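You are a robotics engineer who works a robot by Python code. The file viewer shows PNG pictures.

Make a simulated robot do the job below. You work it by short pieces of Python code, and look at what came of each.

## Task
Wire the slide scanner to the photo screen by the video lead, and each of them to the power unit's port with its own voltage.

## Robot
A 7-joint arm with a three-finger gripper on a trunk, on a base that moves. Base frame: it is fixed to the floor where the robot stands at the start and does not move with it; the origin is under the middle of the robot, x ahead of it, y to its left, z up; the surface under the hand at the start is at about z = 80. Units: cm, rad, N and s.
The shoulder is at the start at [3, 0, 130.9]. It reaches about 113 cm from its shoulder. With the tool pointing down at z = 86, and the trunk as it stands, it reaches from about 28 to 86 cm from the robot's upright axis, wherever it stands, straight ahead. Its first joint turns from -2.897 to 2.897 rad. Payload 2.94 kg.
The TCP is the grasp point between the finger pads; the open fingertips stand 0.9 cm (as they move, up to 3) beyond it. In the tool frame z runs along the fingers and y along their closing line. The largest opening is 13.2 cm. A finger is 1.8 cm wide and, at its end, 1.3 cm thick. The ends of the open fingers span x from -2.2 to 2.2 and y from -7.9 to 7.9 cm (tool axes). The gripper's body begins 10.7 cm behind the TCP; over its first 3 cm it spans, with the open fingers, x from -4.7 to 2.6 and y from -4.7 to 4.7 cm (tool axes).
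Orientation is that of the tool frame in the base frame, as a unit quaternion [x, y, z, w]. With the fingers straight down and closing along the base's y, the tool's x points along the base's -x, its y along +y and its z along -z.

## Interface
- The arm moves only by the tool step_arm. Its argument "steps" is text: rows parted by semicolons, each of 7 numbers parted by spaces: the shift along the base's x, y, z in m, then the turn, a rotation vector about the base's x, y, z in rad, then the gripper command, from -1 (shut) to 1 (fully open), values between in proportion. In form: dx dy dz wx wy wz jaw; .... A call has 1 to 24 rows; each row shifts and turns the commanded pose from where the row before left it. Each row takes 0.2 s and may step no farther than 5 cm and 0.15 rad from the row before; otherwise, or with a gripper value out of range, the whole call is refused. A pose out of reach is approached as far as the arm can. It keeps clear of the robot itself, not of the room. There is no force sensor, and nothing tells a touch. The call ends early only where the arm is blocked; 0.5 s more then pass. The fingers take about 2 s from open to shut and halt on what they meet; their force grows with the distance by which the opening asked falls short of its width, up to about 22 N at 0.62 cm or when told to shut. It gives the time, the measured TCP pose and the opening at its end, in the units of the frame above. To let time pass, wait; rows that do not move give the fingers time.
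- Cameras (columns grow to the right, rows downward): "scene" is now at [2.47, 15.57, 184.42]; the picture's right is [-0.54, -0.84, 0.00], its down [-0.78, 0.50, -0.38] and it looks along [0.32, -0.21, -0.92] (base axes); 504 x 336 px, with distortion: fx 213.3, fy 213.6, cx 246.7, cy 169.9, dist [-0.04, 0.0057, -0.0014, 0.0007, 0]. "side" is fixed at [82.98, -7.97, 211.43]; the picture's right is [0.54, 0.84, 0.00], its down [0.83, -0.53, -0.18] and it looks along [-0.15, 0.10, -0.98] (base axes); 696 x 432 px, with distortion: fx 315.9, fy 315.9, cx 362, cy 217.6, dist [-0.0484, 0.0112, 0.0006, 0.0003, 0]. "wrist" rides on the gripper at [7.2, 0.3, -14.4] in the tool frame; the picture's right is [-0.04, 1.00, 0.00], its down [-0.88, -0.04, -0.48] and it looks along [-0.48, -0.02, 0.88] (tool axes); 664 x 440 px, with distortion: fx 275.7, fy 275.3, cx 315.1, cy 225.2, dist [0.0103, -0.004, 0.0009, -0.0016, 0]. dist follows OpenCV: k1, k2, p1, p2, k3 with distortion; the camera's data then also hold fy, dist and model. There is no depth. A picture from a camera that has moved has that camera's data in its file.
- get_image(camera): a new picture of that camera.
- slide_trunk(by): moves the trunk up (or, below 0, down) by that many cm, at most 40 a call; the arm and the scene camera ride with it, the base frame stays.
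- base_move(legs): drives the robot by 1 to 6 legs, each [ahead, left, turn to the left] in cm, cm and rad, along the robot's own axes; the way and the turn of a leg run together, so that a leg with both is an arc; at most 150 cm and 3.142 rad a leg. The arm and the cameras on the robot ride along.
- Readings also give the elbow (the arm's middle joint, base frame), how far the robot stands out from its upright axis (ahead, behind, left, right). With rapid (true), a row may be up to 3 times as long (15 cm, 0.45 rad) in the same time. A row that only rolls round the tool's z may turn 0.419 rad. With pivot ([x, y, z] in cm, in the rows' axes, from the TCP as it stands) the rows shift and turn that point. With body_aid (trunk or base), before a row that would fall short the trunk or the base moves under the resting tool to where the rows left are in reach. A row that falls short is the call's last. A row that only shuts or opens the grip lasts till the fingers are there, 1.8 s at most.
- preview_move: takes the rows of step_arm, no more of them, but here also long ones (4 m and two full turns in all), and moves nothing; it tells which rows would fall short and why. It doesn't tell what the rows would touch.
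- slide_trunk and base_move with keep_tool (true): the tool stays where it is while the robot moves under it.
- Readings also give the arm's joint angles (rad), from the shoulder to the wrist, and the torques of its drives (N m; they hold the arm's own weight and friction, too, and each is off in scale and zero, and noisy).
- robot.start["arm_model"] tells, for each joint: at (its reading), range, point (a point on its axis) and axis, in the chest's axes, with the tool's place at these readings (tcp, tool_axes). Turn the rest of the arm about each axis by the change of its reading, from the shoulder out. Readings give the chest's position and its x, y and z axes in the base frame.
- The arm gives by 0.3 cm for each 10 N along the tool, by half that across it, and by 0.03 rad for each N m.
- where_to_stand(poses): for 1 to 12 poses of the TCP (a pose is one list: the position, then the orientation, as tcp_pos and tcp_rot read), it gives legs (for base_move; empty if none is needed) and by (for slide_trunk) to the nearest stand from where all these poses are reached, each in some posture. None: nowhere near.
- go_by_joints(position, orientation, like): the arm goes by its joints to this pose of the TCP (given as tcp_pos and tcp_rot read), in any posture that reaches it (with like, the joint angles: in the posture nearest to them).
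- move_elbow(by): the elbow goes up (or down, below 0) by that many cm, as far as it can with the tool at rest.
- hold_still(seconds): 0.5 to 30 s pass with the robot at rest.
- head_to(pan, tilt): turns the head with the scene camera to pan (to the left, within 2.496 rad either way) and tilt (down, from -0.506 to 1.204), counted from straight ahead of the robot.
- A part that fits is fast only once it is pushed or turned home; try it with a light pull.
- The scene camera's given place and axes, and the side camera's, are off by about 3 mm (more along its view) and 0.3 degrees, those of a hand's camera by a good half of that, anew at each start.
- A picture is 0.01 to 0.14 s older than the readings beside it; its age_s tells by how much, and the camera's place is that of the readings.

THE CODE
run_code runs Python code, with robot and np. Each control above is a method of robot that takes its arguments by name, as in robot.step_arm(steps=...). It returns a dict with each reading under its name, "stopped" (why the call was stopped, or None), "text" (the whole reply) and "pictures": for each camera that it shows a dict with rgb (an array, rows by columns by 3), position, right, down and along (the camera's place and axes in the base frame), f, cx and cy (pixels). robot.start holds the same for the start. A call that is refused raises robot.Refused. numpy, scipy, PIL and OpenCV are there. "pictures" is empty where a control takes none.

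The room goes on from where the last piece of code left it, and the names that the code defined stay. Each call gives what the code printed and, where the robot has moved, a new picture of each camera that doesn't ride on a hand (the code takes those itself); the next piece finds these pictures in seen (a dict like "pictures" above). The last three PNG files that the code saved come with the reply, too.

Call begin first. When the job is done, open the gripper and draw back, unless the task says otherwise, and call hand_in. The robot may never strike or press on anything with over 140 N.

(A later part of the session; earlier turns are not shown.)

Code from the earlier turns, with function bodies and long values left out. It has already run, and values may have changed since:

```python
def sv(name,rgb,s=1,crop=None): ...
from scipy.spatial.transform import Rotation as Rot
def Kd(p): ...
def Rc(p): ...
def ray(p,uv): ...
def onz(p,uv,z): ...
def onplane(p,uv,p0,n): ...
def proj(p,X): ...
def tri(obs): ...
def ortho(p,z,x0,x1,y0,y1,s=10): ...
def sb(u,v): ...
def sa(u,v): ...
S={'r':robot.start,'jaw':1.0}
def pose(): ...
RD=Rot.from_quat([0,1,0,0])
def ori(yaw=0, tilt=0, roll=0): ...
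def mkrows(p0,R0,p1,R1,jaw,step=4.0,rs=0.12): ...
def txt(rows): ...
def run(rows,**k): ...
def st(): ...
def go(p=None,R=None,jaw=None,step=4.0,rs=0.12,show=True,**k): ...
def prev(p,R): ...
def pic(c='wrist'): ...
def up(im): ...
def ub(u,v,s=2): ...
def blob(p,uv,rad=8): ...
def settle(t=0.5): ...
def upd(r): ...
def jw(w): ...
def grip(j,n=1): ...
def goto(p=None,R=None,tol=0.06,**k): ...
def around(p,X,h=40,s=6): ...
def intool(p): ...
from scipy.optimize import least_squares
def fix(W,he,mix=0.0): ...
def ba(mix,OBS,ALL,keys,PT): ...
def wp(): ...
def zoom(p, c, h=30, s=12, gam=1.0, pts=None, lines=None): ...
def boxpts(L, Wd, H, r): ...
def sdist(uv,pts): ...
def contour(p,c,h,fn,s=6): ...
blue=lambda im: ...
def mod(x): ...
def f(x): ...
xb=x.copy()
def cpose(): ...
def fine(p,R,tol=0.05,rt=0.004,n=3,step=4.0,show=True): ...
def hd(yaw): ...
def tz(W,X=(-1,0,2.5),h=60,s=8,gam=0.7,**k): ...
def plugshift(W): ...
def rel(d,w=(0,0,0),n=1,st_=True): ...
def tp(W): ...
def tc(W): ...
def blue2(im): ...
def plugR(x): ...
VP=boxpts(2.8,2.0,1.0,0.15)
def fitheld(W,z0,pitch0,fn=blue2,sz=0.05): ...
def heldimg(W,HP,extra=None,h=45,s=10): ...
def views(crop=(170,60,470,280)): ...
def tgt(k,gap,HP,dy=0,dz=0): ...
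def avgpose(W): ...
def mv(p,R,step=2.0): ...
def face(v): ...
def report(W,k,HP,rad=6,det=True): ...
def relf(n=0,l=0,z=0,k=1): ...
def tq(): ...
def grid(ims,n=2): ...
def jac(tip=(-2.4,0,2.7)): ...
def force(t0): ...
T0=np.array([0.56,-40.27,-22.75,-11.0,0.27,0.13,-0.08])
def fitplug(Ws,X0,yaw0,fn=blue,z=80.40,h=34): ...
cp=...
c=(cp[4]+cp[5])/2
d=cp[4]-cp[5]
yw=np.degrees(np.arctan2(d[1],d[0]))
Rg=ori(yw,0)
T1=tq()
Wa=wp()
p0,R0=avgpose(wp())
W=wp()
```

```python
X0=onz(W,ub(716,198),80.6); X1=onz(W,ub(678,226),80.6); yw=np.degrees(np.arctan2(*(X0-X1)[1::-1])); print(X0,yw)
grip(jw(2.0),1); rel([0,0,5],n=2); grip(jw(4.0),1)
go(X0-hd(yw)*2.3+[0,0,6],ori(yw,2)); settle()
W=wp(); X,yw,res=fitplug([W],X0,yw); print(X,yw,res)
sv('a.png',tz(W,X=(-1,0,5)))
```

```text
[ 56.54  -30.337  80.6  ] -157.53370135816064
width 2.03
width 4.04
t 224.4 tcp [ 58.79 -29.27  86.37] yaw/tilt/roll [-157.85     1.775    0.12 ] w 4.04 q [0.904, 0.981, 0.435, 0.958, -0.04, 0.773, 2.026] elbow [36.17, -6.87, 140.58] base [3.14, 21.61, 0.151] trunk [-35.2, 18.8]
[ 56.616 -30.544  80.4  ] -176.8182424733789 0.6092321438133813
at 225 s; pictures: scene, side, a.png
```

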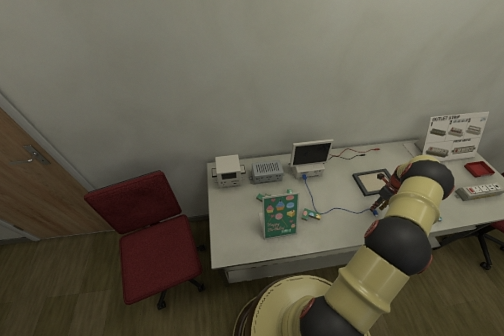

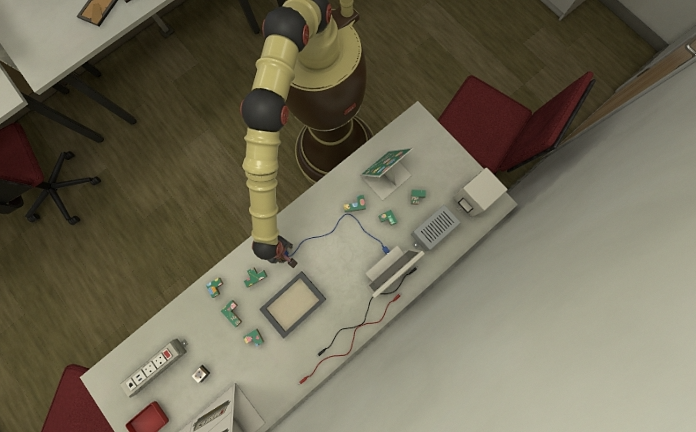

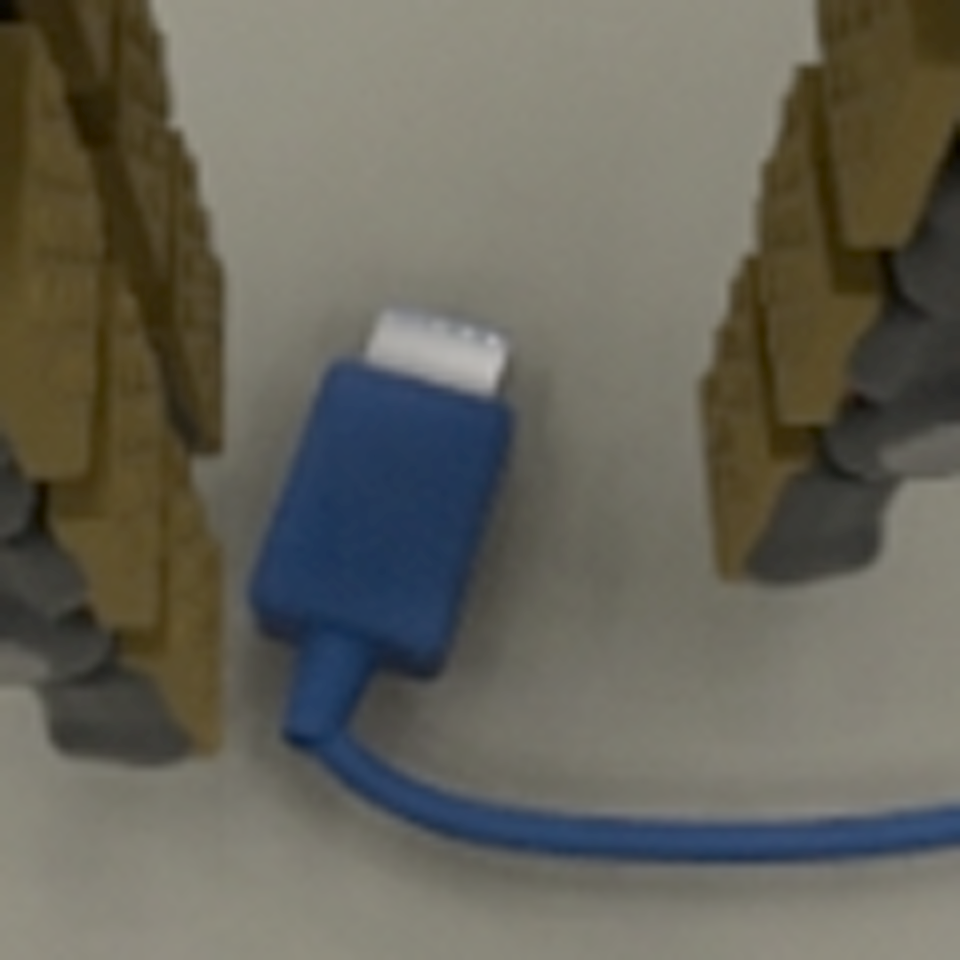

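```python
def gpose(X,yw,z,xf=-2.3,yo=0.1,tilt=2):
    R=ori(yw,tilt); o=R.apply([xf,yo,2.7]); return np.array([X[0]-o[0],X[1]-o[1],z]),R
def relto(W,p,R,step=2):
    p0,R0=W['tcp']; p0=p0.copy(); p0[2]=avgpose(W)[0][2]
    run(mkrows(p0,R0,p,R,S['jaw'],step)); settle(); return wp()
def pin(W,X,yw):
    p0,R0=W['tcp']; print('plug in tool',R0.inv().apply(X-p0),'dyaw',(yw-(R0*RD.inv()).as_euler('yxz',degrees=True)[2]+180)%360-180,'z',avgpose(W)[0][2])
W=relto(W,*gpose(X,yw,84.5)); X,yw,res=fitplug([W],X,yw); pin(W,X,yw); T1=tq()
W=relto(W,*gpose(X,yw,83.08)); X,yw,res=fitplug([W],X,yw); pin(W,X,yw); print(force(T1))
sv('a.png',tz(W))
```

```text
plug in tool [-2.21  -0.023  4.255] dyaw 0.07658872232056524 z 84.49843696924162
plug in tool [-2.171  0.117  2.742] dyaw -0.06787914697102337 z 83.05077434566189
[ 0.024  0.007 -0.066]
at 227 s; pictures: scene, side, a.png
```

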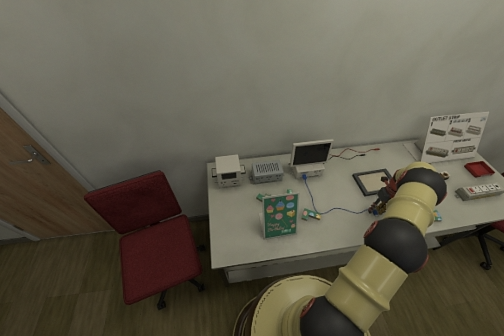

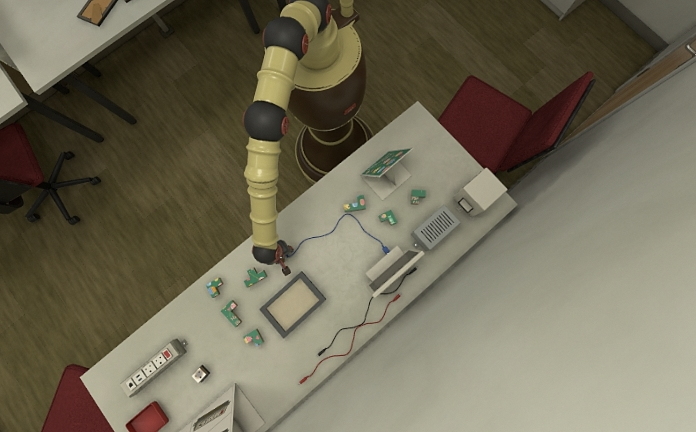

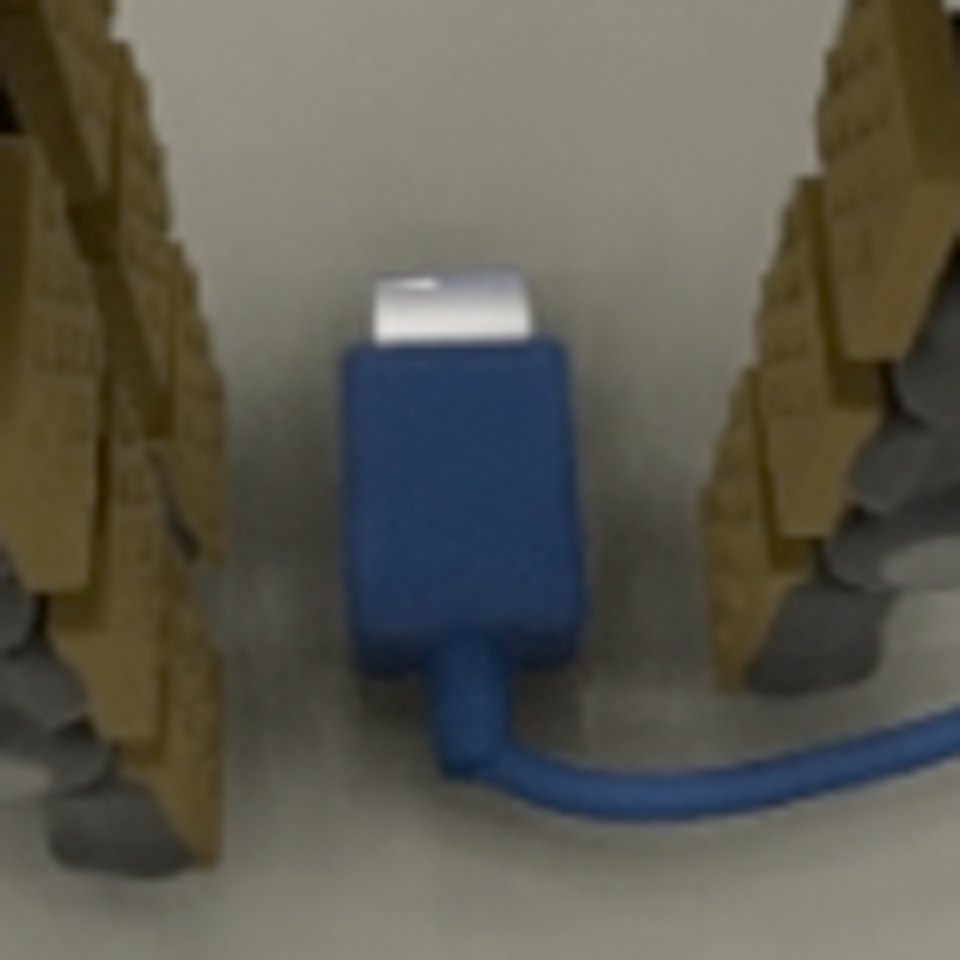

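```python
rel(-hd(yw)*0.15); W=wp(); X,yw,res=fitplug([W],X,yw); pin(W,X,yw)
grip(jw(2.4),1); grip(-1,2); G1=wp(); z0=(avgpose(G1)[0][2]-80.4)+0.085
rel([0,0,3],n=2); G2=wp(); HP=fitheld(G2,z0,2); print(z0,HP)
go([62,-26,102],ori(-165,2),step=2)
go([66,-14,118],ori(-90,2),step=2,rs=0.1); settle()
a,b=views(); sv('c.png',heldimg(G2,HP))
```

```text
plug in tool [-2.411  0.167  2.857] dyaw 0.12593444171528745 z 83.08438156280323
width 2.44
width 1.99
2.751240772016039 [-2.336  0.152  2.782  0.025  1.771 -0.006]
t 235.1 tcp [ 62.09 -25.69 101.83] yaw/tilt/roll [-165.05     1.992    0.201] w 1.99 q [0.838, 0.763, 0.387, 1.054, -0.037, 0.949, 2.211] elbow [34.87, -2.07, 150.13] base [3.14, 21.61, 0.151] trunk [-35.2, 18.8]
t 238.4 tcp [ 66.15 -14.56 117.78] yaw/tilt/roll [-89.841   2.107  -0.165] w 1.99 q [0.677, 0.503, 0.346, 1.19, -0.037, 1.082, 1.054] elbow [32.05, 6.35, 159.91] base [3.14, 21.61, 0.151] trunk [-35.2, 18.8]
at 239 s; pictures: scene, side, a.png, b.png, c.png
```

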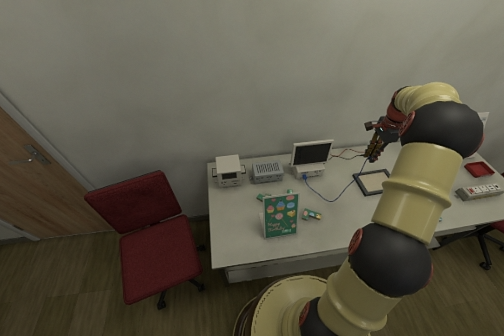

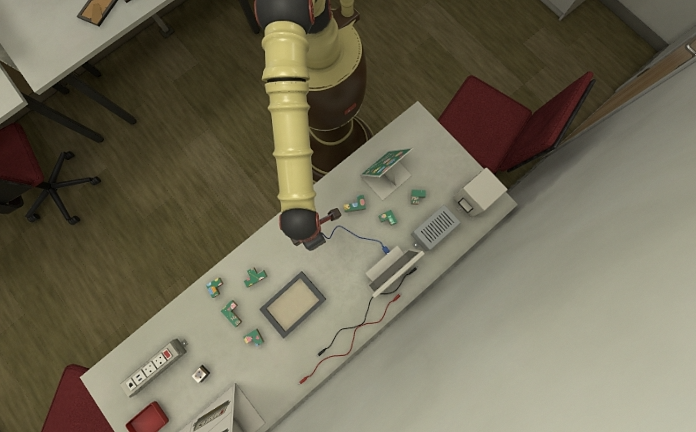

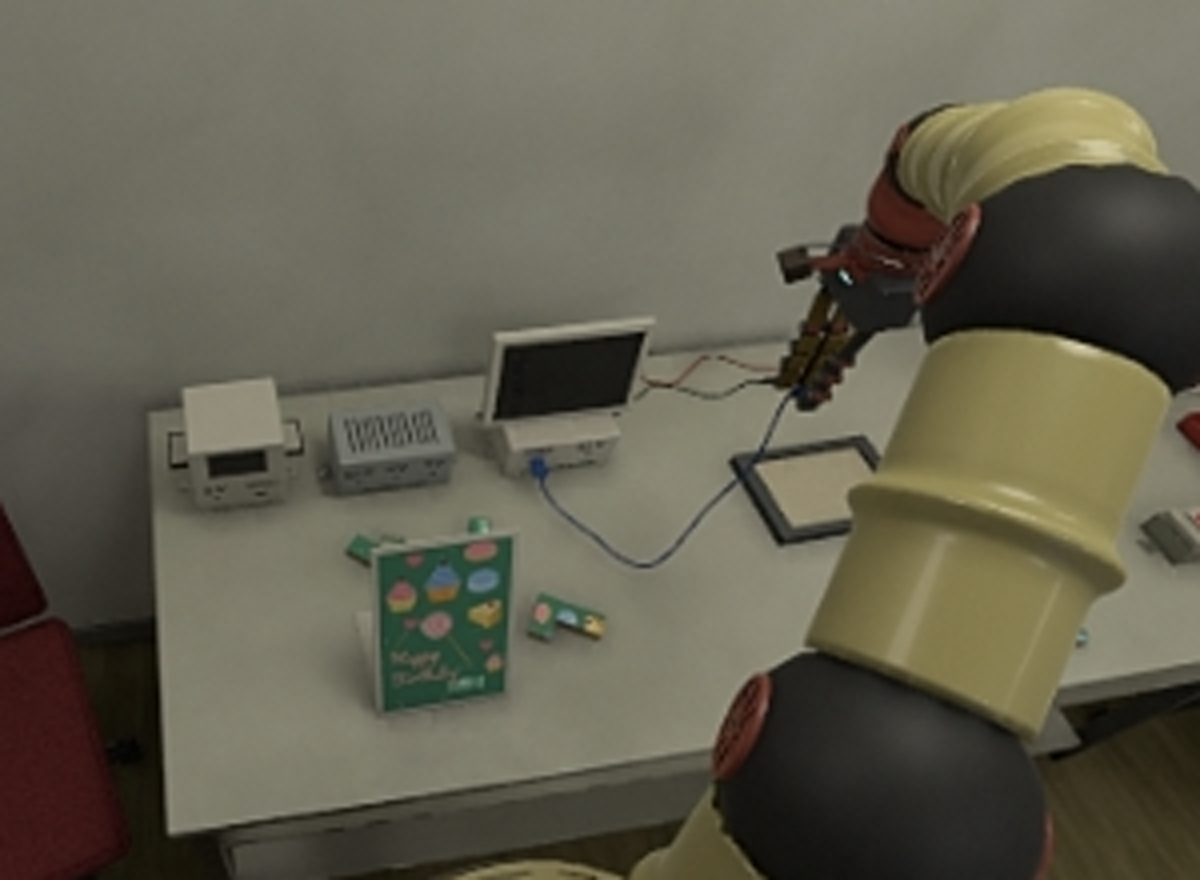

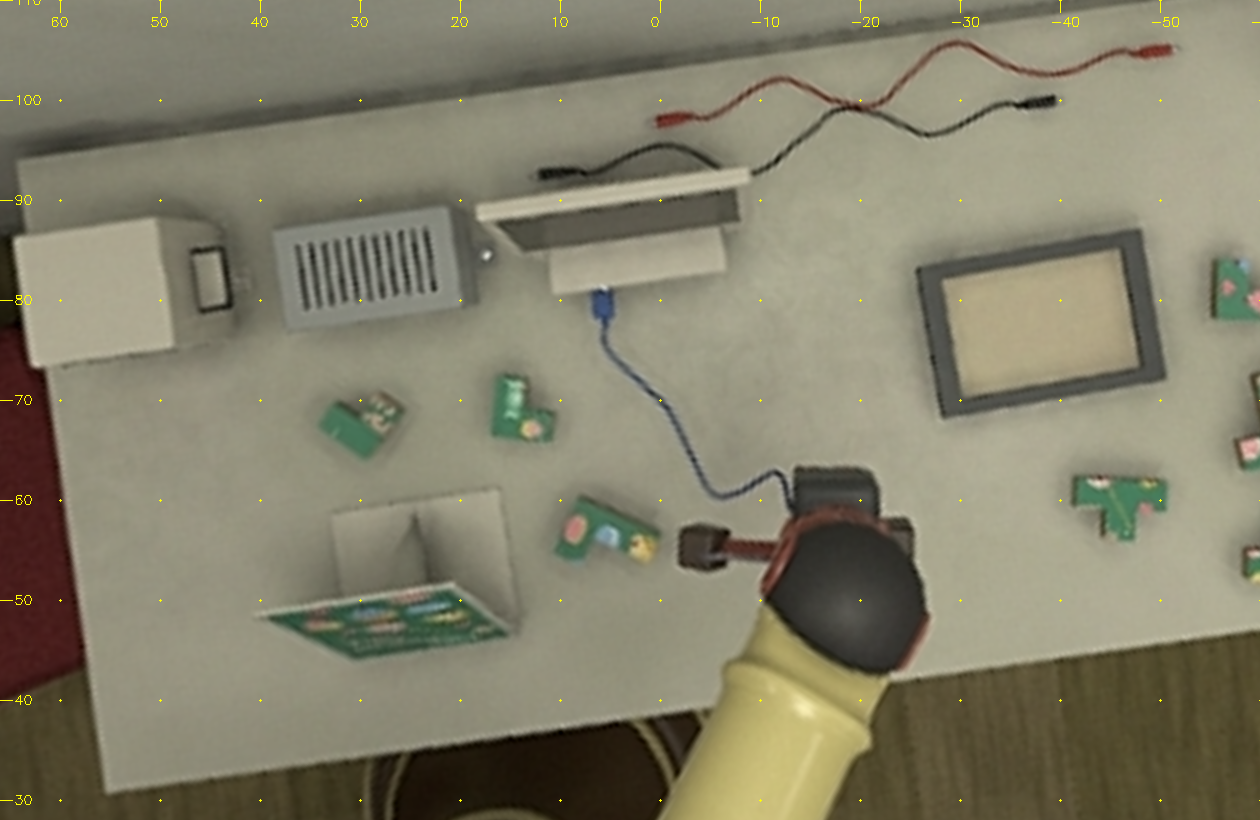

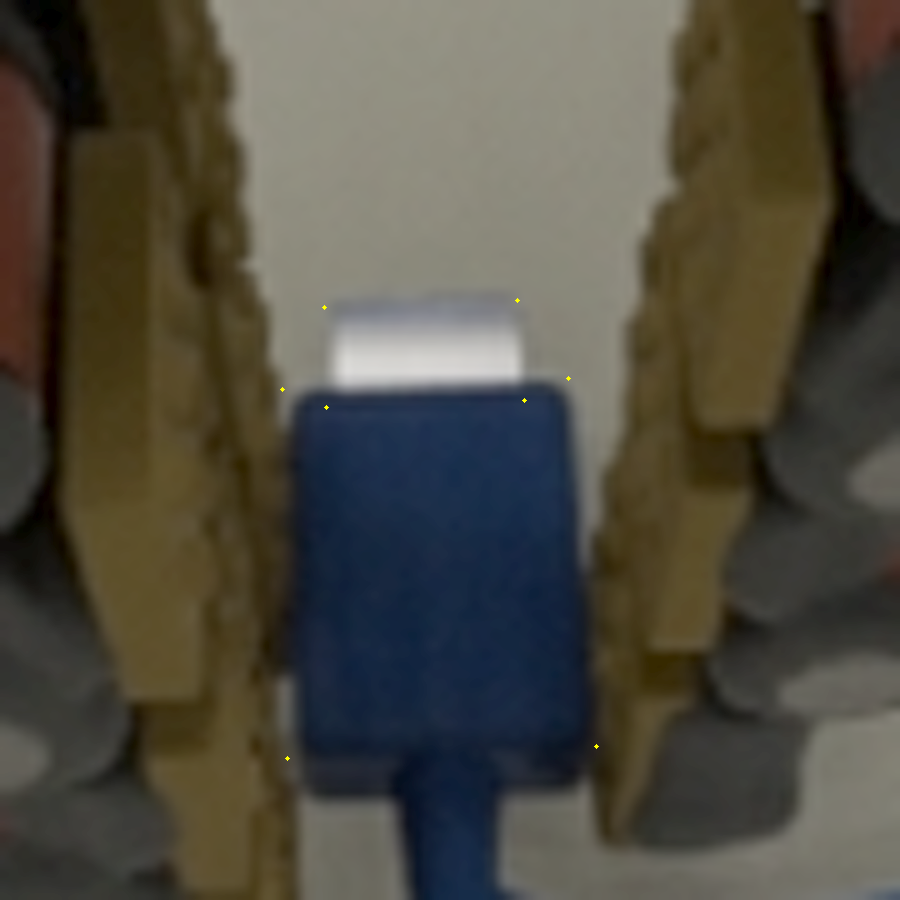

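```python
go([70,0,131],ori(-20,2),step=2,rs=0.1)
go([70,20,128.5],ori(8,2),step=2)
go([68,35,118.5],ori(8,2),step=2)
go([65,45,104],ori(8,2),step=2); settle()
a,b=views()
```

```text
t 242.1 tcp [ 70.01   0.04 131.  ] yaw/tilt/roll [-20.278   1.938   0.23 ] w 1.99 q [0.476, 0.379, 0.264, 1.19, 0.005, 1.272, 0.019] elbow [29.51, 13.37, 165.07] base [3.14, 21.61, 0.151] trunk [-35.2, 18.8]
t 245.6 tcp [ 69.93  19.88 128.57] yaw/tilt/roll [8.148 1.732 0.107] w 1.99 q [0.178, 0.278, 0.326, 1.326, 0.009, 1.176, -0.18] elbow [28.29, 20.99, 166.28] base [3.14, 21.61, 0.151] trunk [-35.2, 18.8]
t 248.7 tcp [ 68.26  35.12 118.34] yaw/tilt/roll [ 8.142  2.05  -0.261] w 1.99 q [-0.066, 0.305, 0.424, 1.401, -0.007, 0.969, 0.073] elbow [30.43, 26.89, 163.99] base [3.14, 21.61, 0.151] trunk [-35.2, 18.8]
t 251.0 tcp [ 65.08  44.86 103.94] yaw/tilt/roll [ 8.032  2.181 -0.038] w 1.99 q [-0.23, 0.433, 0.536, 1.41, -0.01, 0.723, 0.241] elbow [34.08, 32.69, 158.27] base [3.14, 21.61, 0.151] trunk [-35.2, 18.8]
at 252 s; pictures: scene, side, a.png, b.png
```

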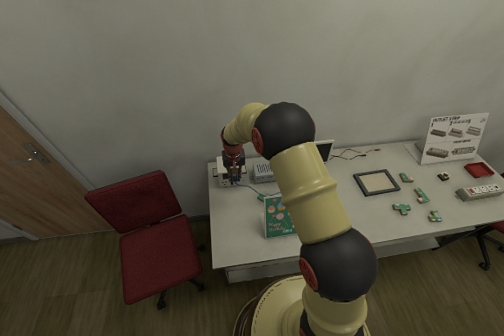

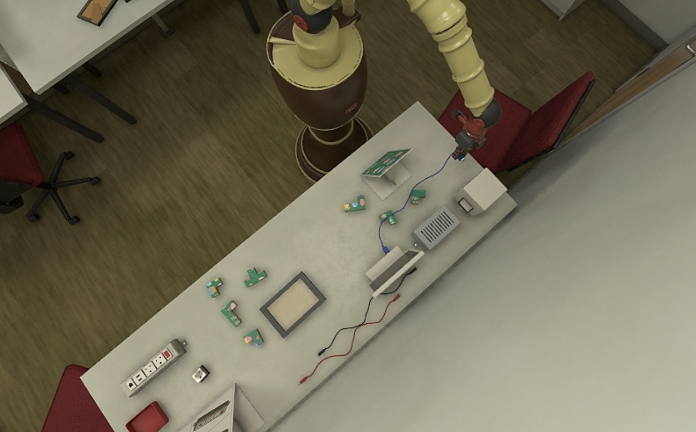

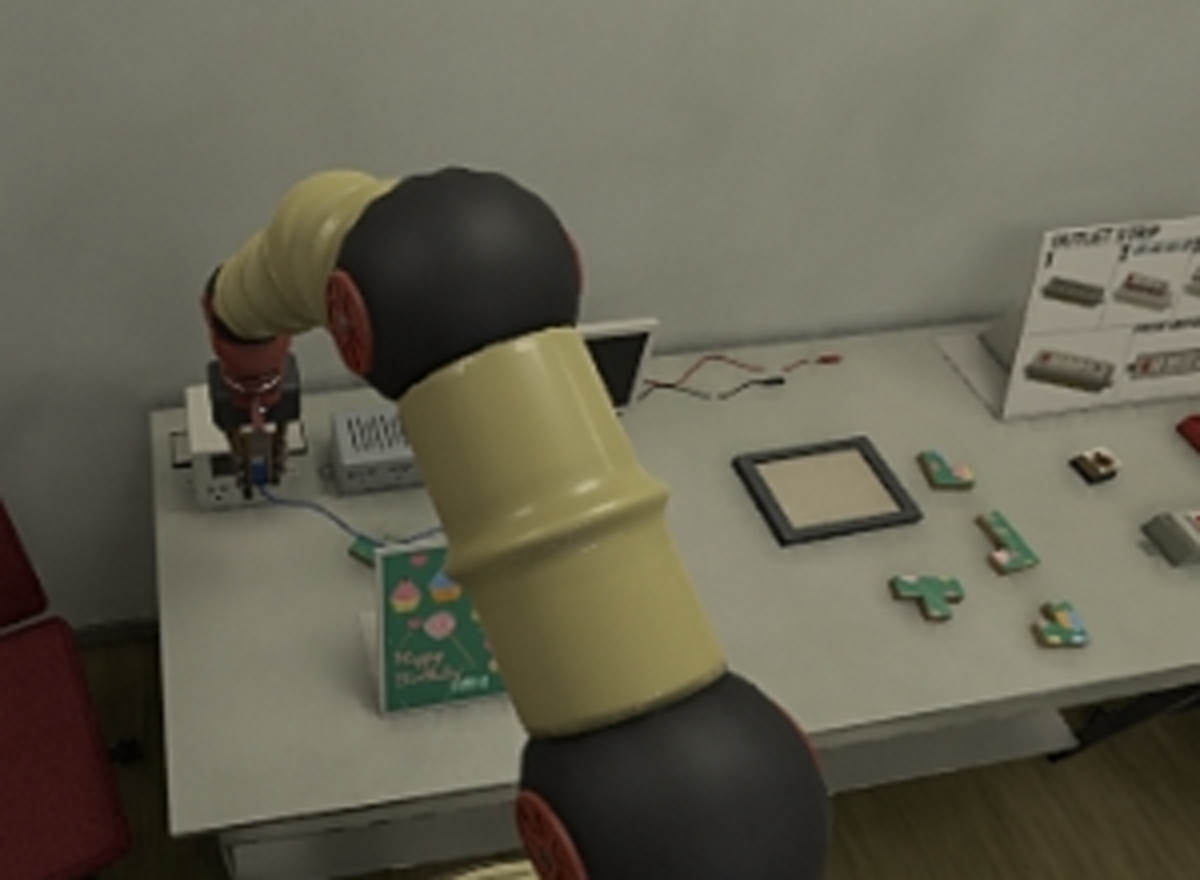

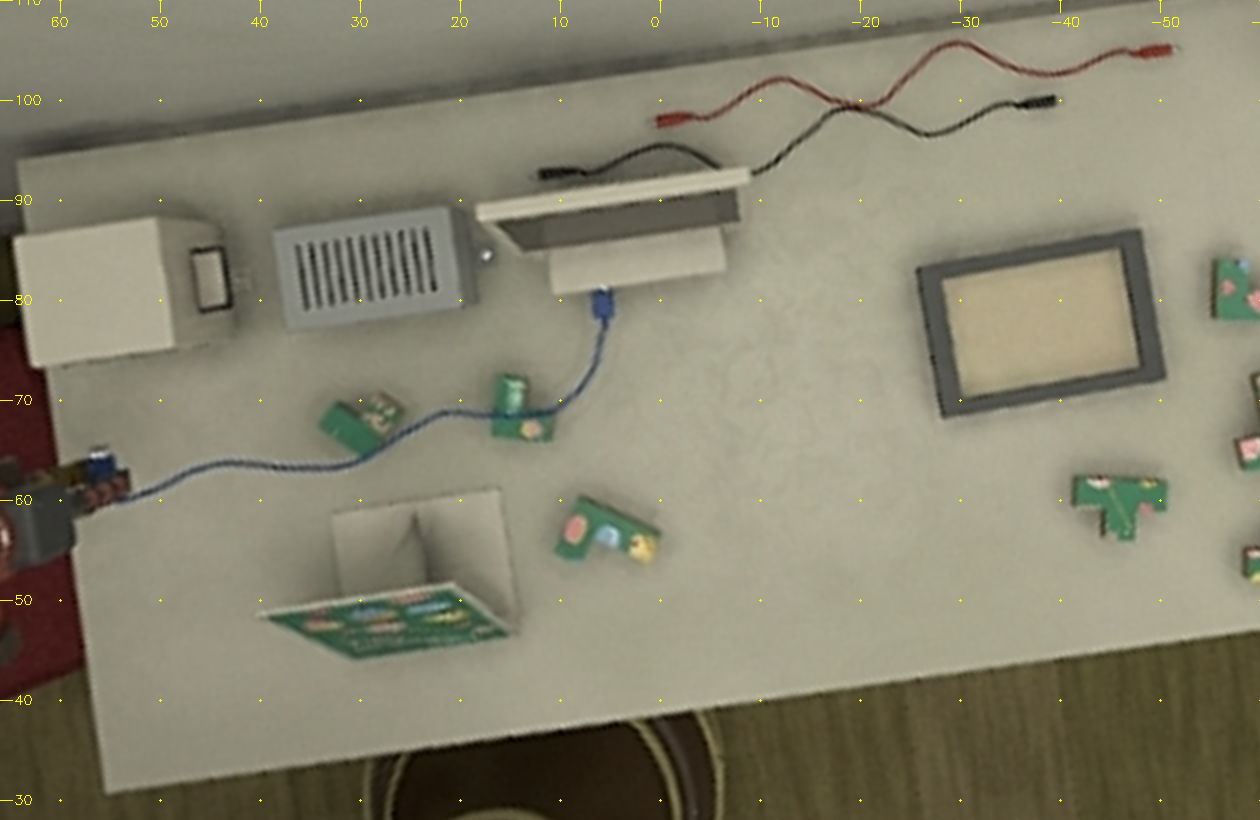

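```python
go([62,46,89],ori(8,2),step=1.5)
W=wp(); HP=fitheld(W,z0,2); print(HP); HP[3:]=[0,2,0]; HP[1]-=0.03
p,R=tgt('cv',4.0,HP,dz=-0.1); W=mv(p,R,1.0); report(W,'cv',HP); Wa=W
p,R=tgt('cv',2.2,HP,dz=-0.1); W=mv(p,R,1.0); report(W,'cv',HP)
a,b=views()
sv('a.png',np.hstack([heldimg(Wa,HP,h=45,s=8),heldimg(W,HP,h=45,s=8)])); sv('c.png',up(W['rgb']),2)
```

```text
t 254.3 tcp [61.8  46.   89.11] yaw/tilt/roll [ 8.032  1.952 -0.022] w 1.99 q [-0.269, 0.604, 0.646, 1.374, -0.019, 0.478, 0.288] elbow [38.3, 35.87, 150.27] base [3.14, 21.61, 0.151] trunk [-35.2, 18.8]
[-2.387  0.147  2.785  1.523  1.846  0.231]
body front rel port (n,l,z) by readings [-4.055 -0.075 -0.331]  ang(yaw,pitch,roll) [-0.032 -0.007 -0.058]
   by picture [-4.077  0.005 -0.351] px off [-1.013  0.427] area 100.6
body front rel port (n,l,z) by readings [-2.005  0.044  0.017]  ang(yaw,pitch,roll) [-0.01  -0.024 -0.03 ]
   by picture [-2.075  0.08  -0.035] px off [-0.443  1.18 ] area 94.7
at 258 s; pictures: scene, side, b.png, a.png, c.png
```

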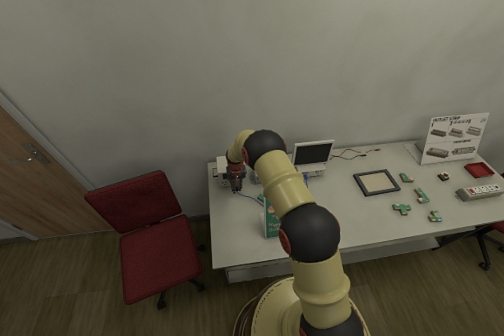

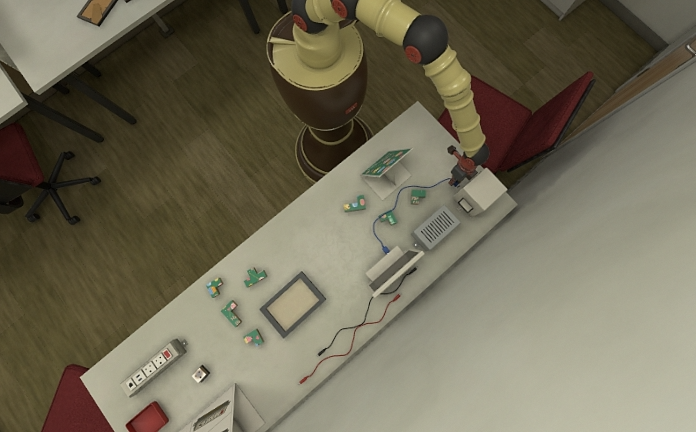

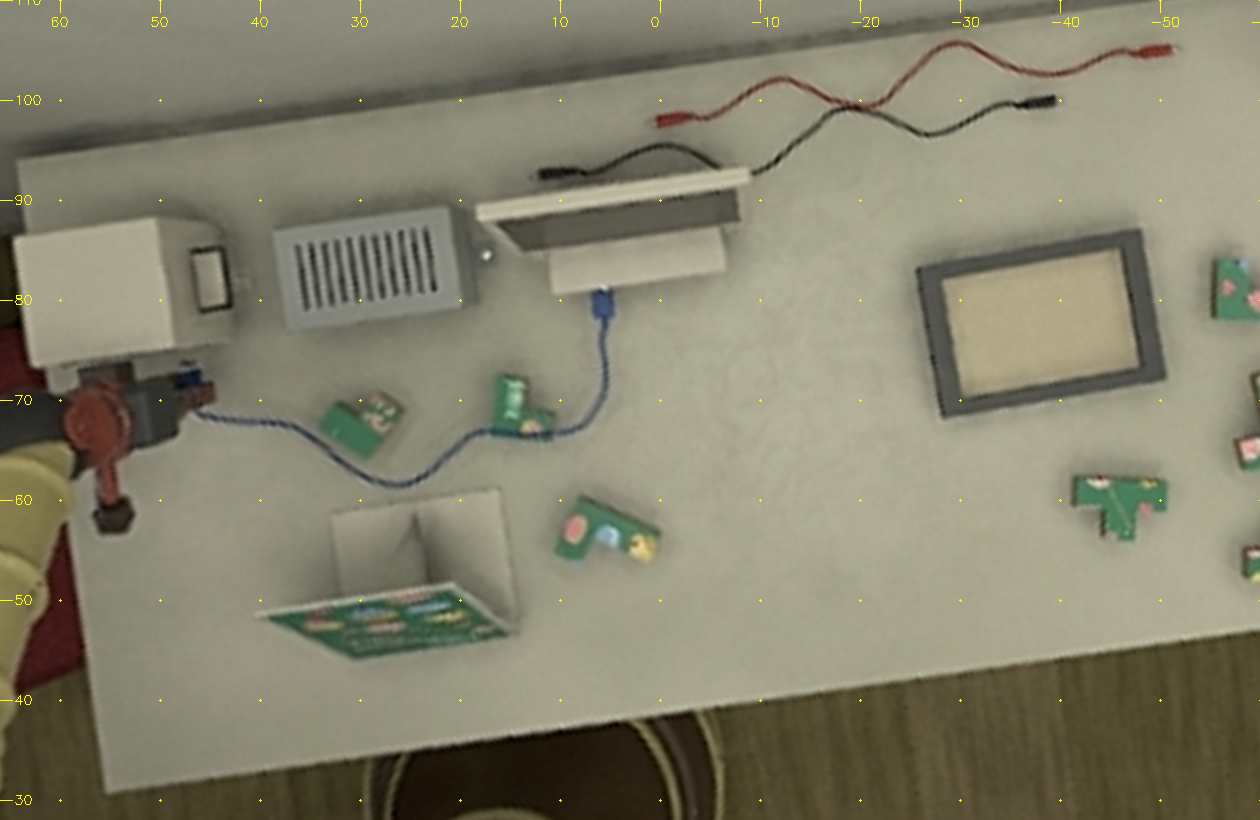

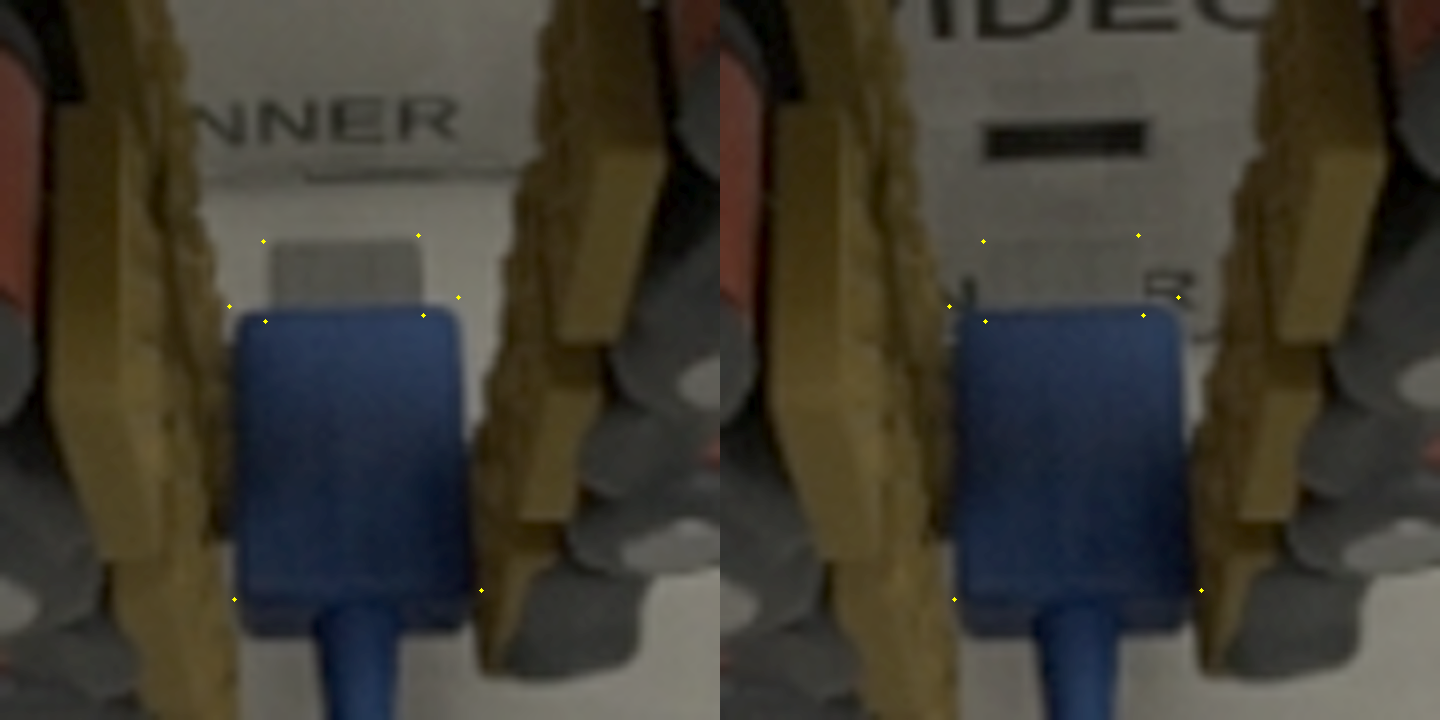

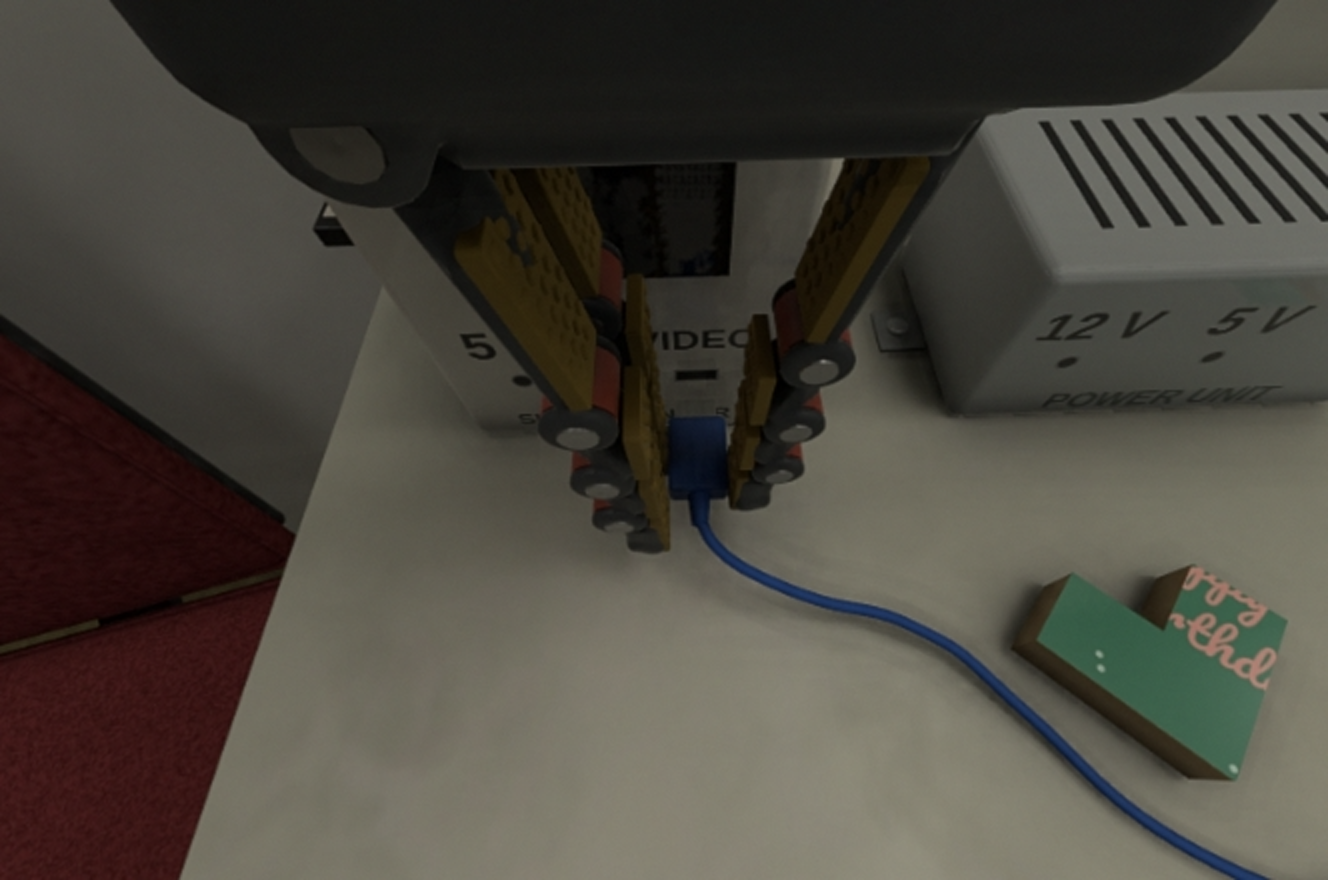

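```python
HP[1]-=0.04
def steps(k,lst,fmax=14,det=False,h=30,s=10):
    ims=[]
    for n,l,z in lst:
        relf(n,l,z,2); W=wp(); report(W,k,HP,5,det=det); F=force(T0); print('   F',F,S['r']['gripper_width']); ims.append(heldimg(W,HP,h=h,s=s))
        if F[0]>fmax or F[0]<-2.5: break
    sv('a.png',grid(ims)); return W
T0=tq()
relf(0.5,-0.03,-0.08,2); W=wp(); report(W,'cv',HP,5); T0=tq()
W=steps('cv',[(0.35,0,0),(0.25,0,0),(0.2,0,0)])
```

```text
body front rel port (n,l,z) by readings [-1.692 -0.112 -0.126]  ang(yaw,pitch,roll) [-0.04  -0.007 -0.03 ]
   by picture [-1.651 -0.056 -0.098] px off [-0.772 -0.64 ] area 91.3
body front rel port (n,l,z) by readings [-1.336 -0.055 -0.049]  ang(yaw,pitch,roll) [-0.021 -0.052 -0.001]
   F [-0.113 -0.2    0.569] 1.99
body front rel port (n,l,z) by readings [-1.073 -0.042 -0.124]  ang(yaw,pitch,roll) [ 0.005 -0.02  -0.036]
   F [0.056 0.015 0.531] 1.99
body front rel port (n,l,z) by readings [-0.918 -0.063 -0.16 ]  ang(yaw,pitch,roll) [-0.002 -0.017  0.034]
   F [-0.034  0.121  0.56 ] 1.99
at 263 s; pictures: scene, side, a.png
```

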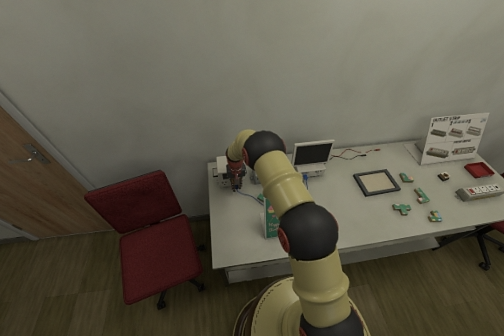

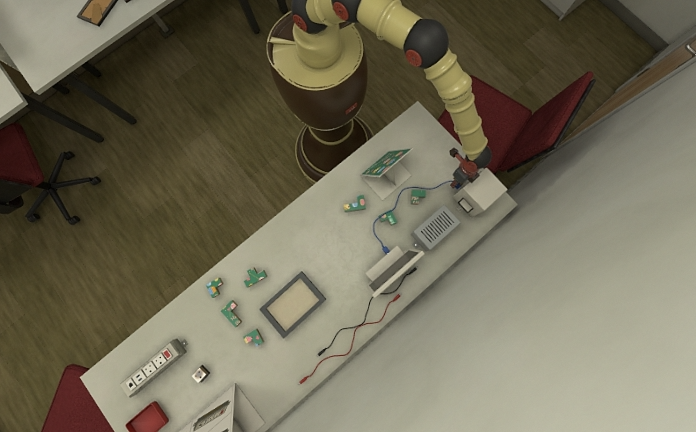

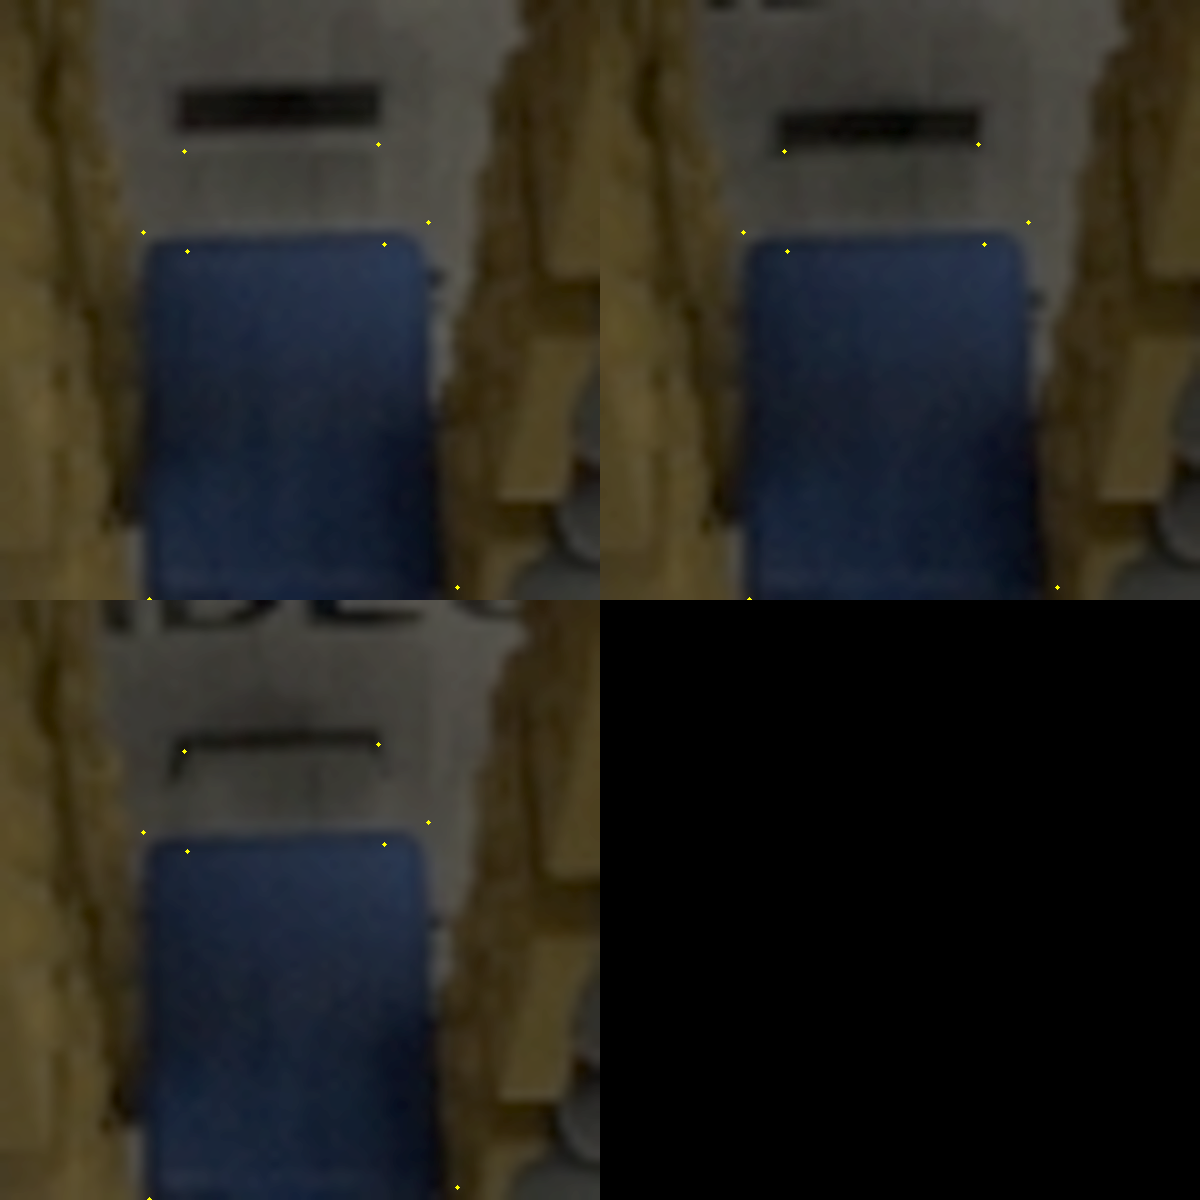

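```python
W=steps('cv',[(0.25,0.02,0)]+[(0.25,0,0)]*5,s=8)
```

```text
body front rel port (n,l,z) by readings [-0.656  0.031 -0.122]  ang(yaw,pitch,roll) [0.011 0.064 0.016]
   F [2.57  0.153 0.547] 1.99
body front rel port (n,l,z) by readings [-0.598 -0.122 -0.145]  ang(yaw,pitch,roll) [ 0.035  0.245 -0.01 ]
   F [ 5.262 -0.741  0.166] 1.99
body front rel port (n,l,z) by readings [-0.472 -0.156 -0.116]  ang(yaw,pitch,roll) [-0.032  0.355 -0.077]
   F [ 8.228  0.456 -1.4  ] 1.99
body front rel port (n,l,z) by readings [-0.352 -0.068 -0.138]  ang(yaw,pitch,roll) [ 0.023  0.464 -0.08 ]
   F [10.471  0.528 -2.424] 1.99
body front rel port (n,l,z) by readings [ 0.101 -0.034 -0.066]  ang(yaw,pitch,roll) [-0.176  0.476  0.109]
   F [ 8.962  0.752 -1.672] 1.99
body front rel port (n,l,z) by readings [ 0.034 -0.042 -0.072]  ang(yaw,pitch,roll) [-0.138  0.65   0.114]
   F [11.159  0.024 -2.103] 1.99
at 270 s; pictures: scene, side, a.png
```

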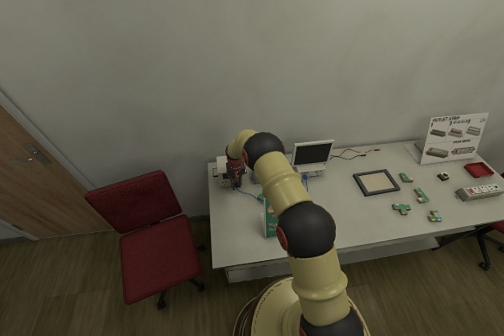

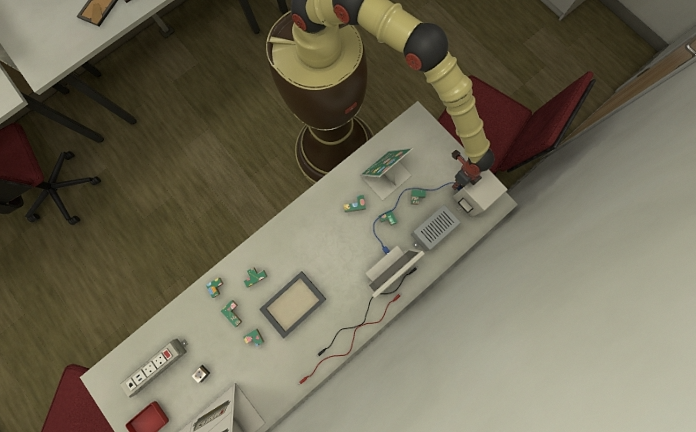

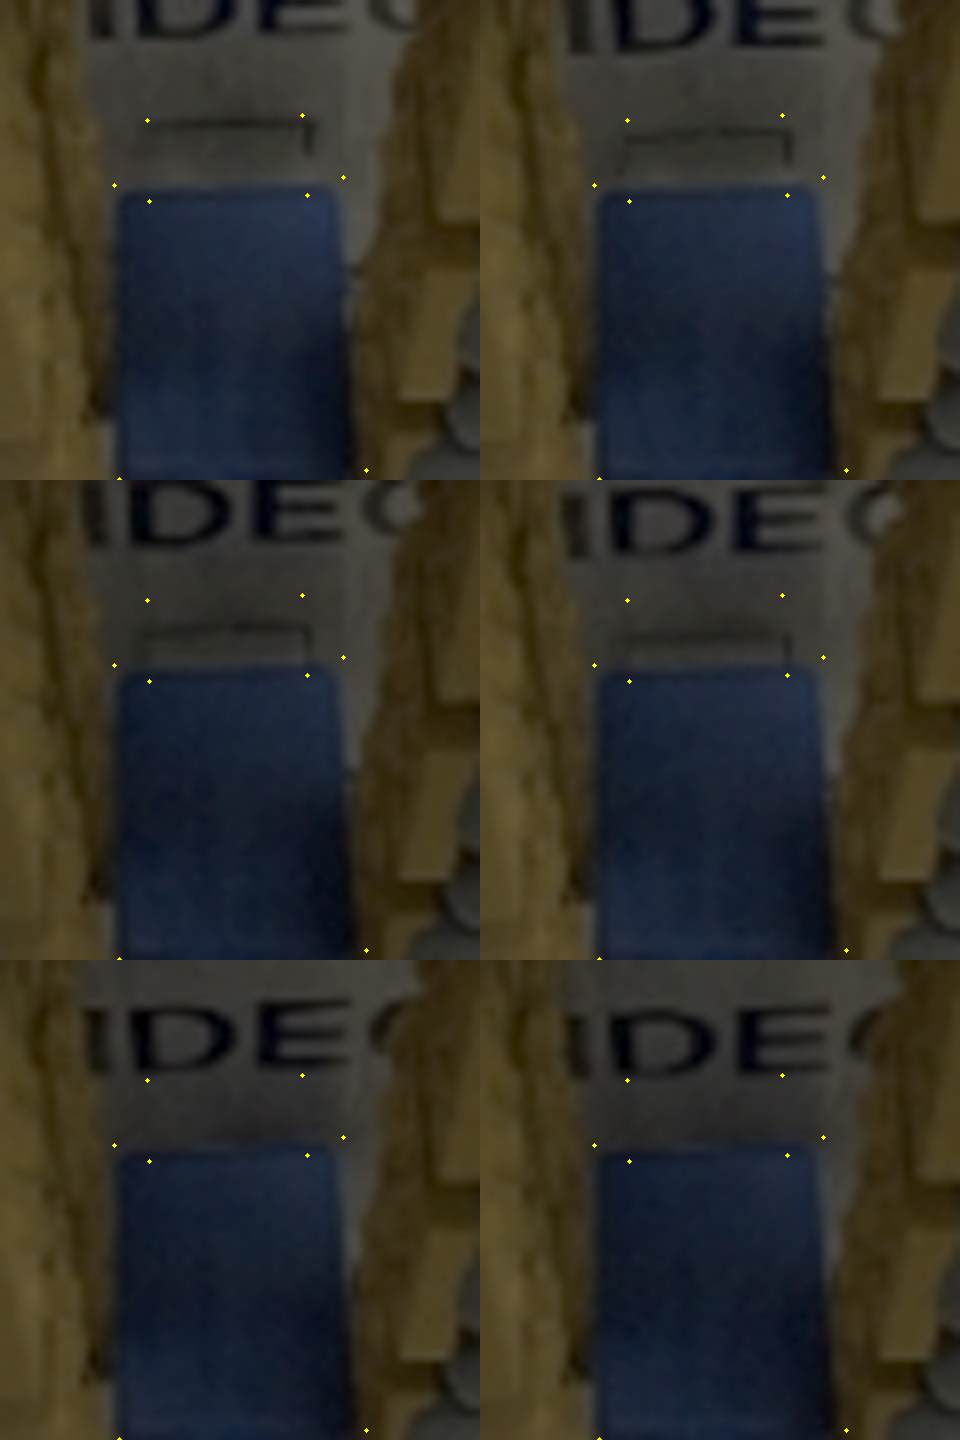

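```python
W=steps('cv',[(0.35,0,0),(-0.5,0,0),(-0.4,0,0),(-0.2,0,0),(-0.15,0,0),(-0.15,0,0)],fmax=25,s=8)
```

```text
body front rel port (n,l,z) by readings [ 0.058  0.011 -0.179]  ang(yaw,pitch,roll) [-0.118  1.091  0.121]
   F [18.679  1.135 -4.021] 1.99
body front rel port (n,l,z) by readings [ 0.102 -0.097 -0.178]  ang(yaw,pitch,roll) [-0.123  0.691  0.074]
   F [7.622 0.656 0.912] 1.99
body front rel port (n,l,z) by readings [ 0.098 -0.059 -0.192]  ang(yaw,pitch,roll) [-0.186  0.128  0.07 ]
   F [-0.904  2.875  4.245] 1.99
body front rel port (n,l,z) by readings [ 0.06  -0.155 -0.168]  ang(yaw,pitch,roll) [-0.172 -0.062  0.045]
   F [-4.075  2.091  5.702] 1.99
at 274 s; pictures: scene, side, a.png
```

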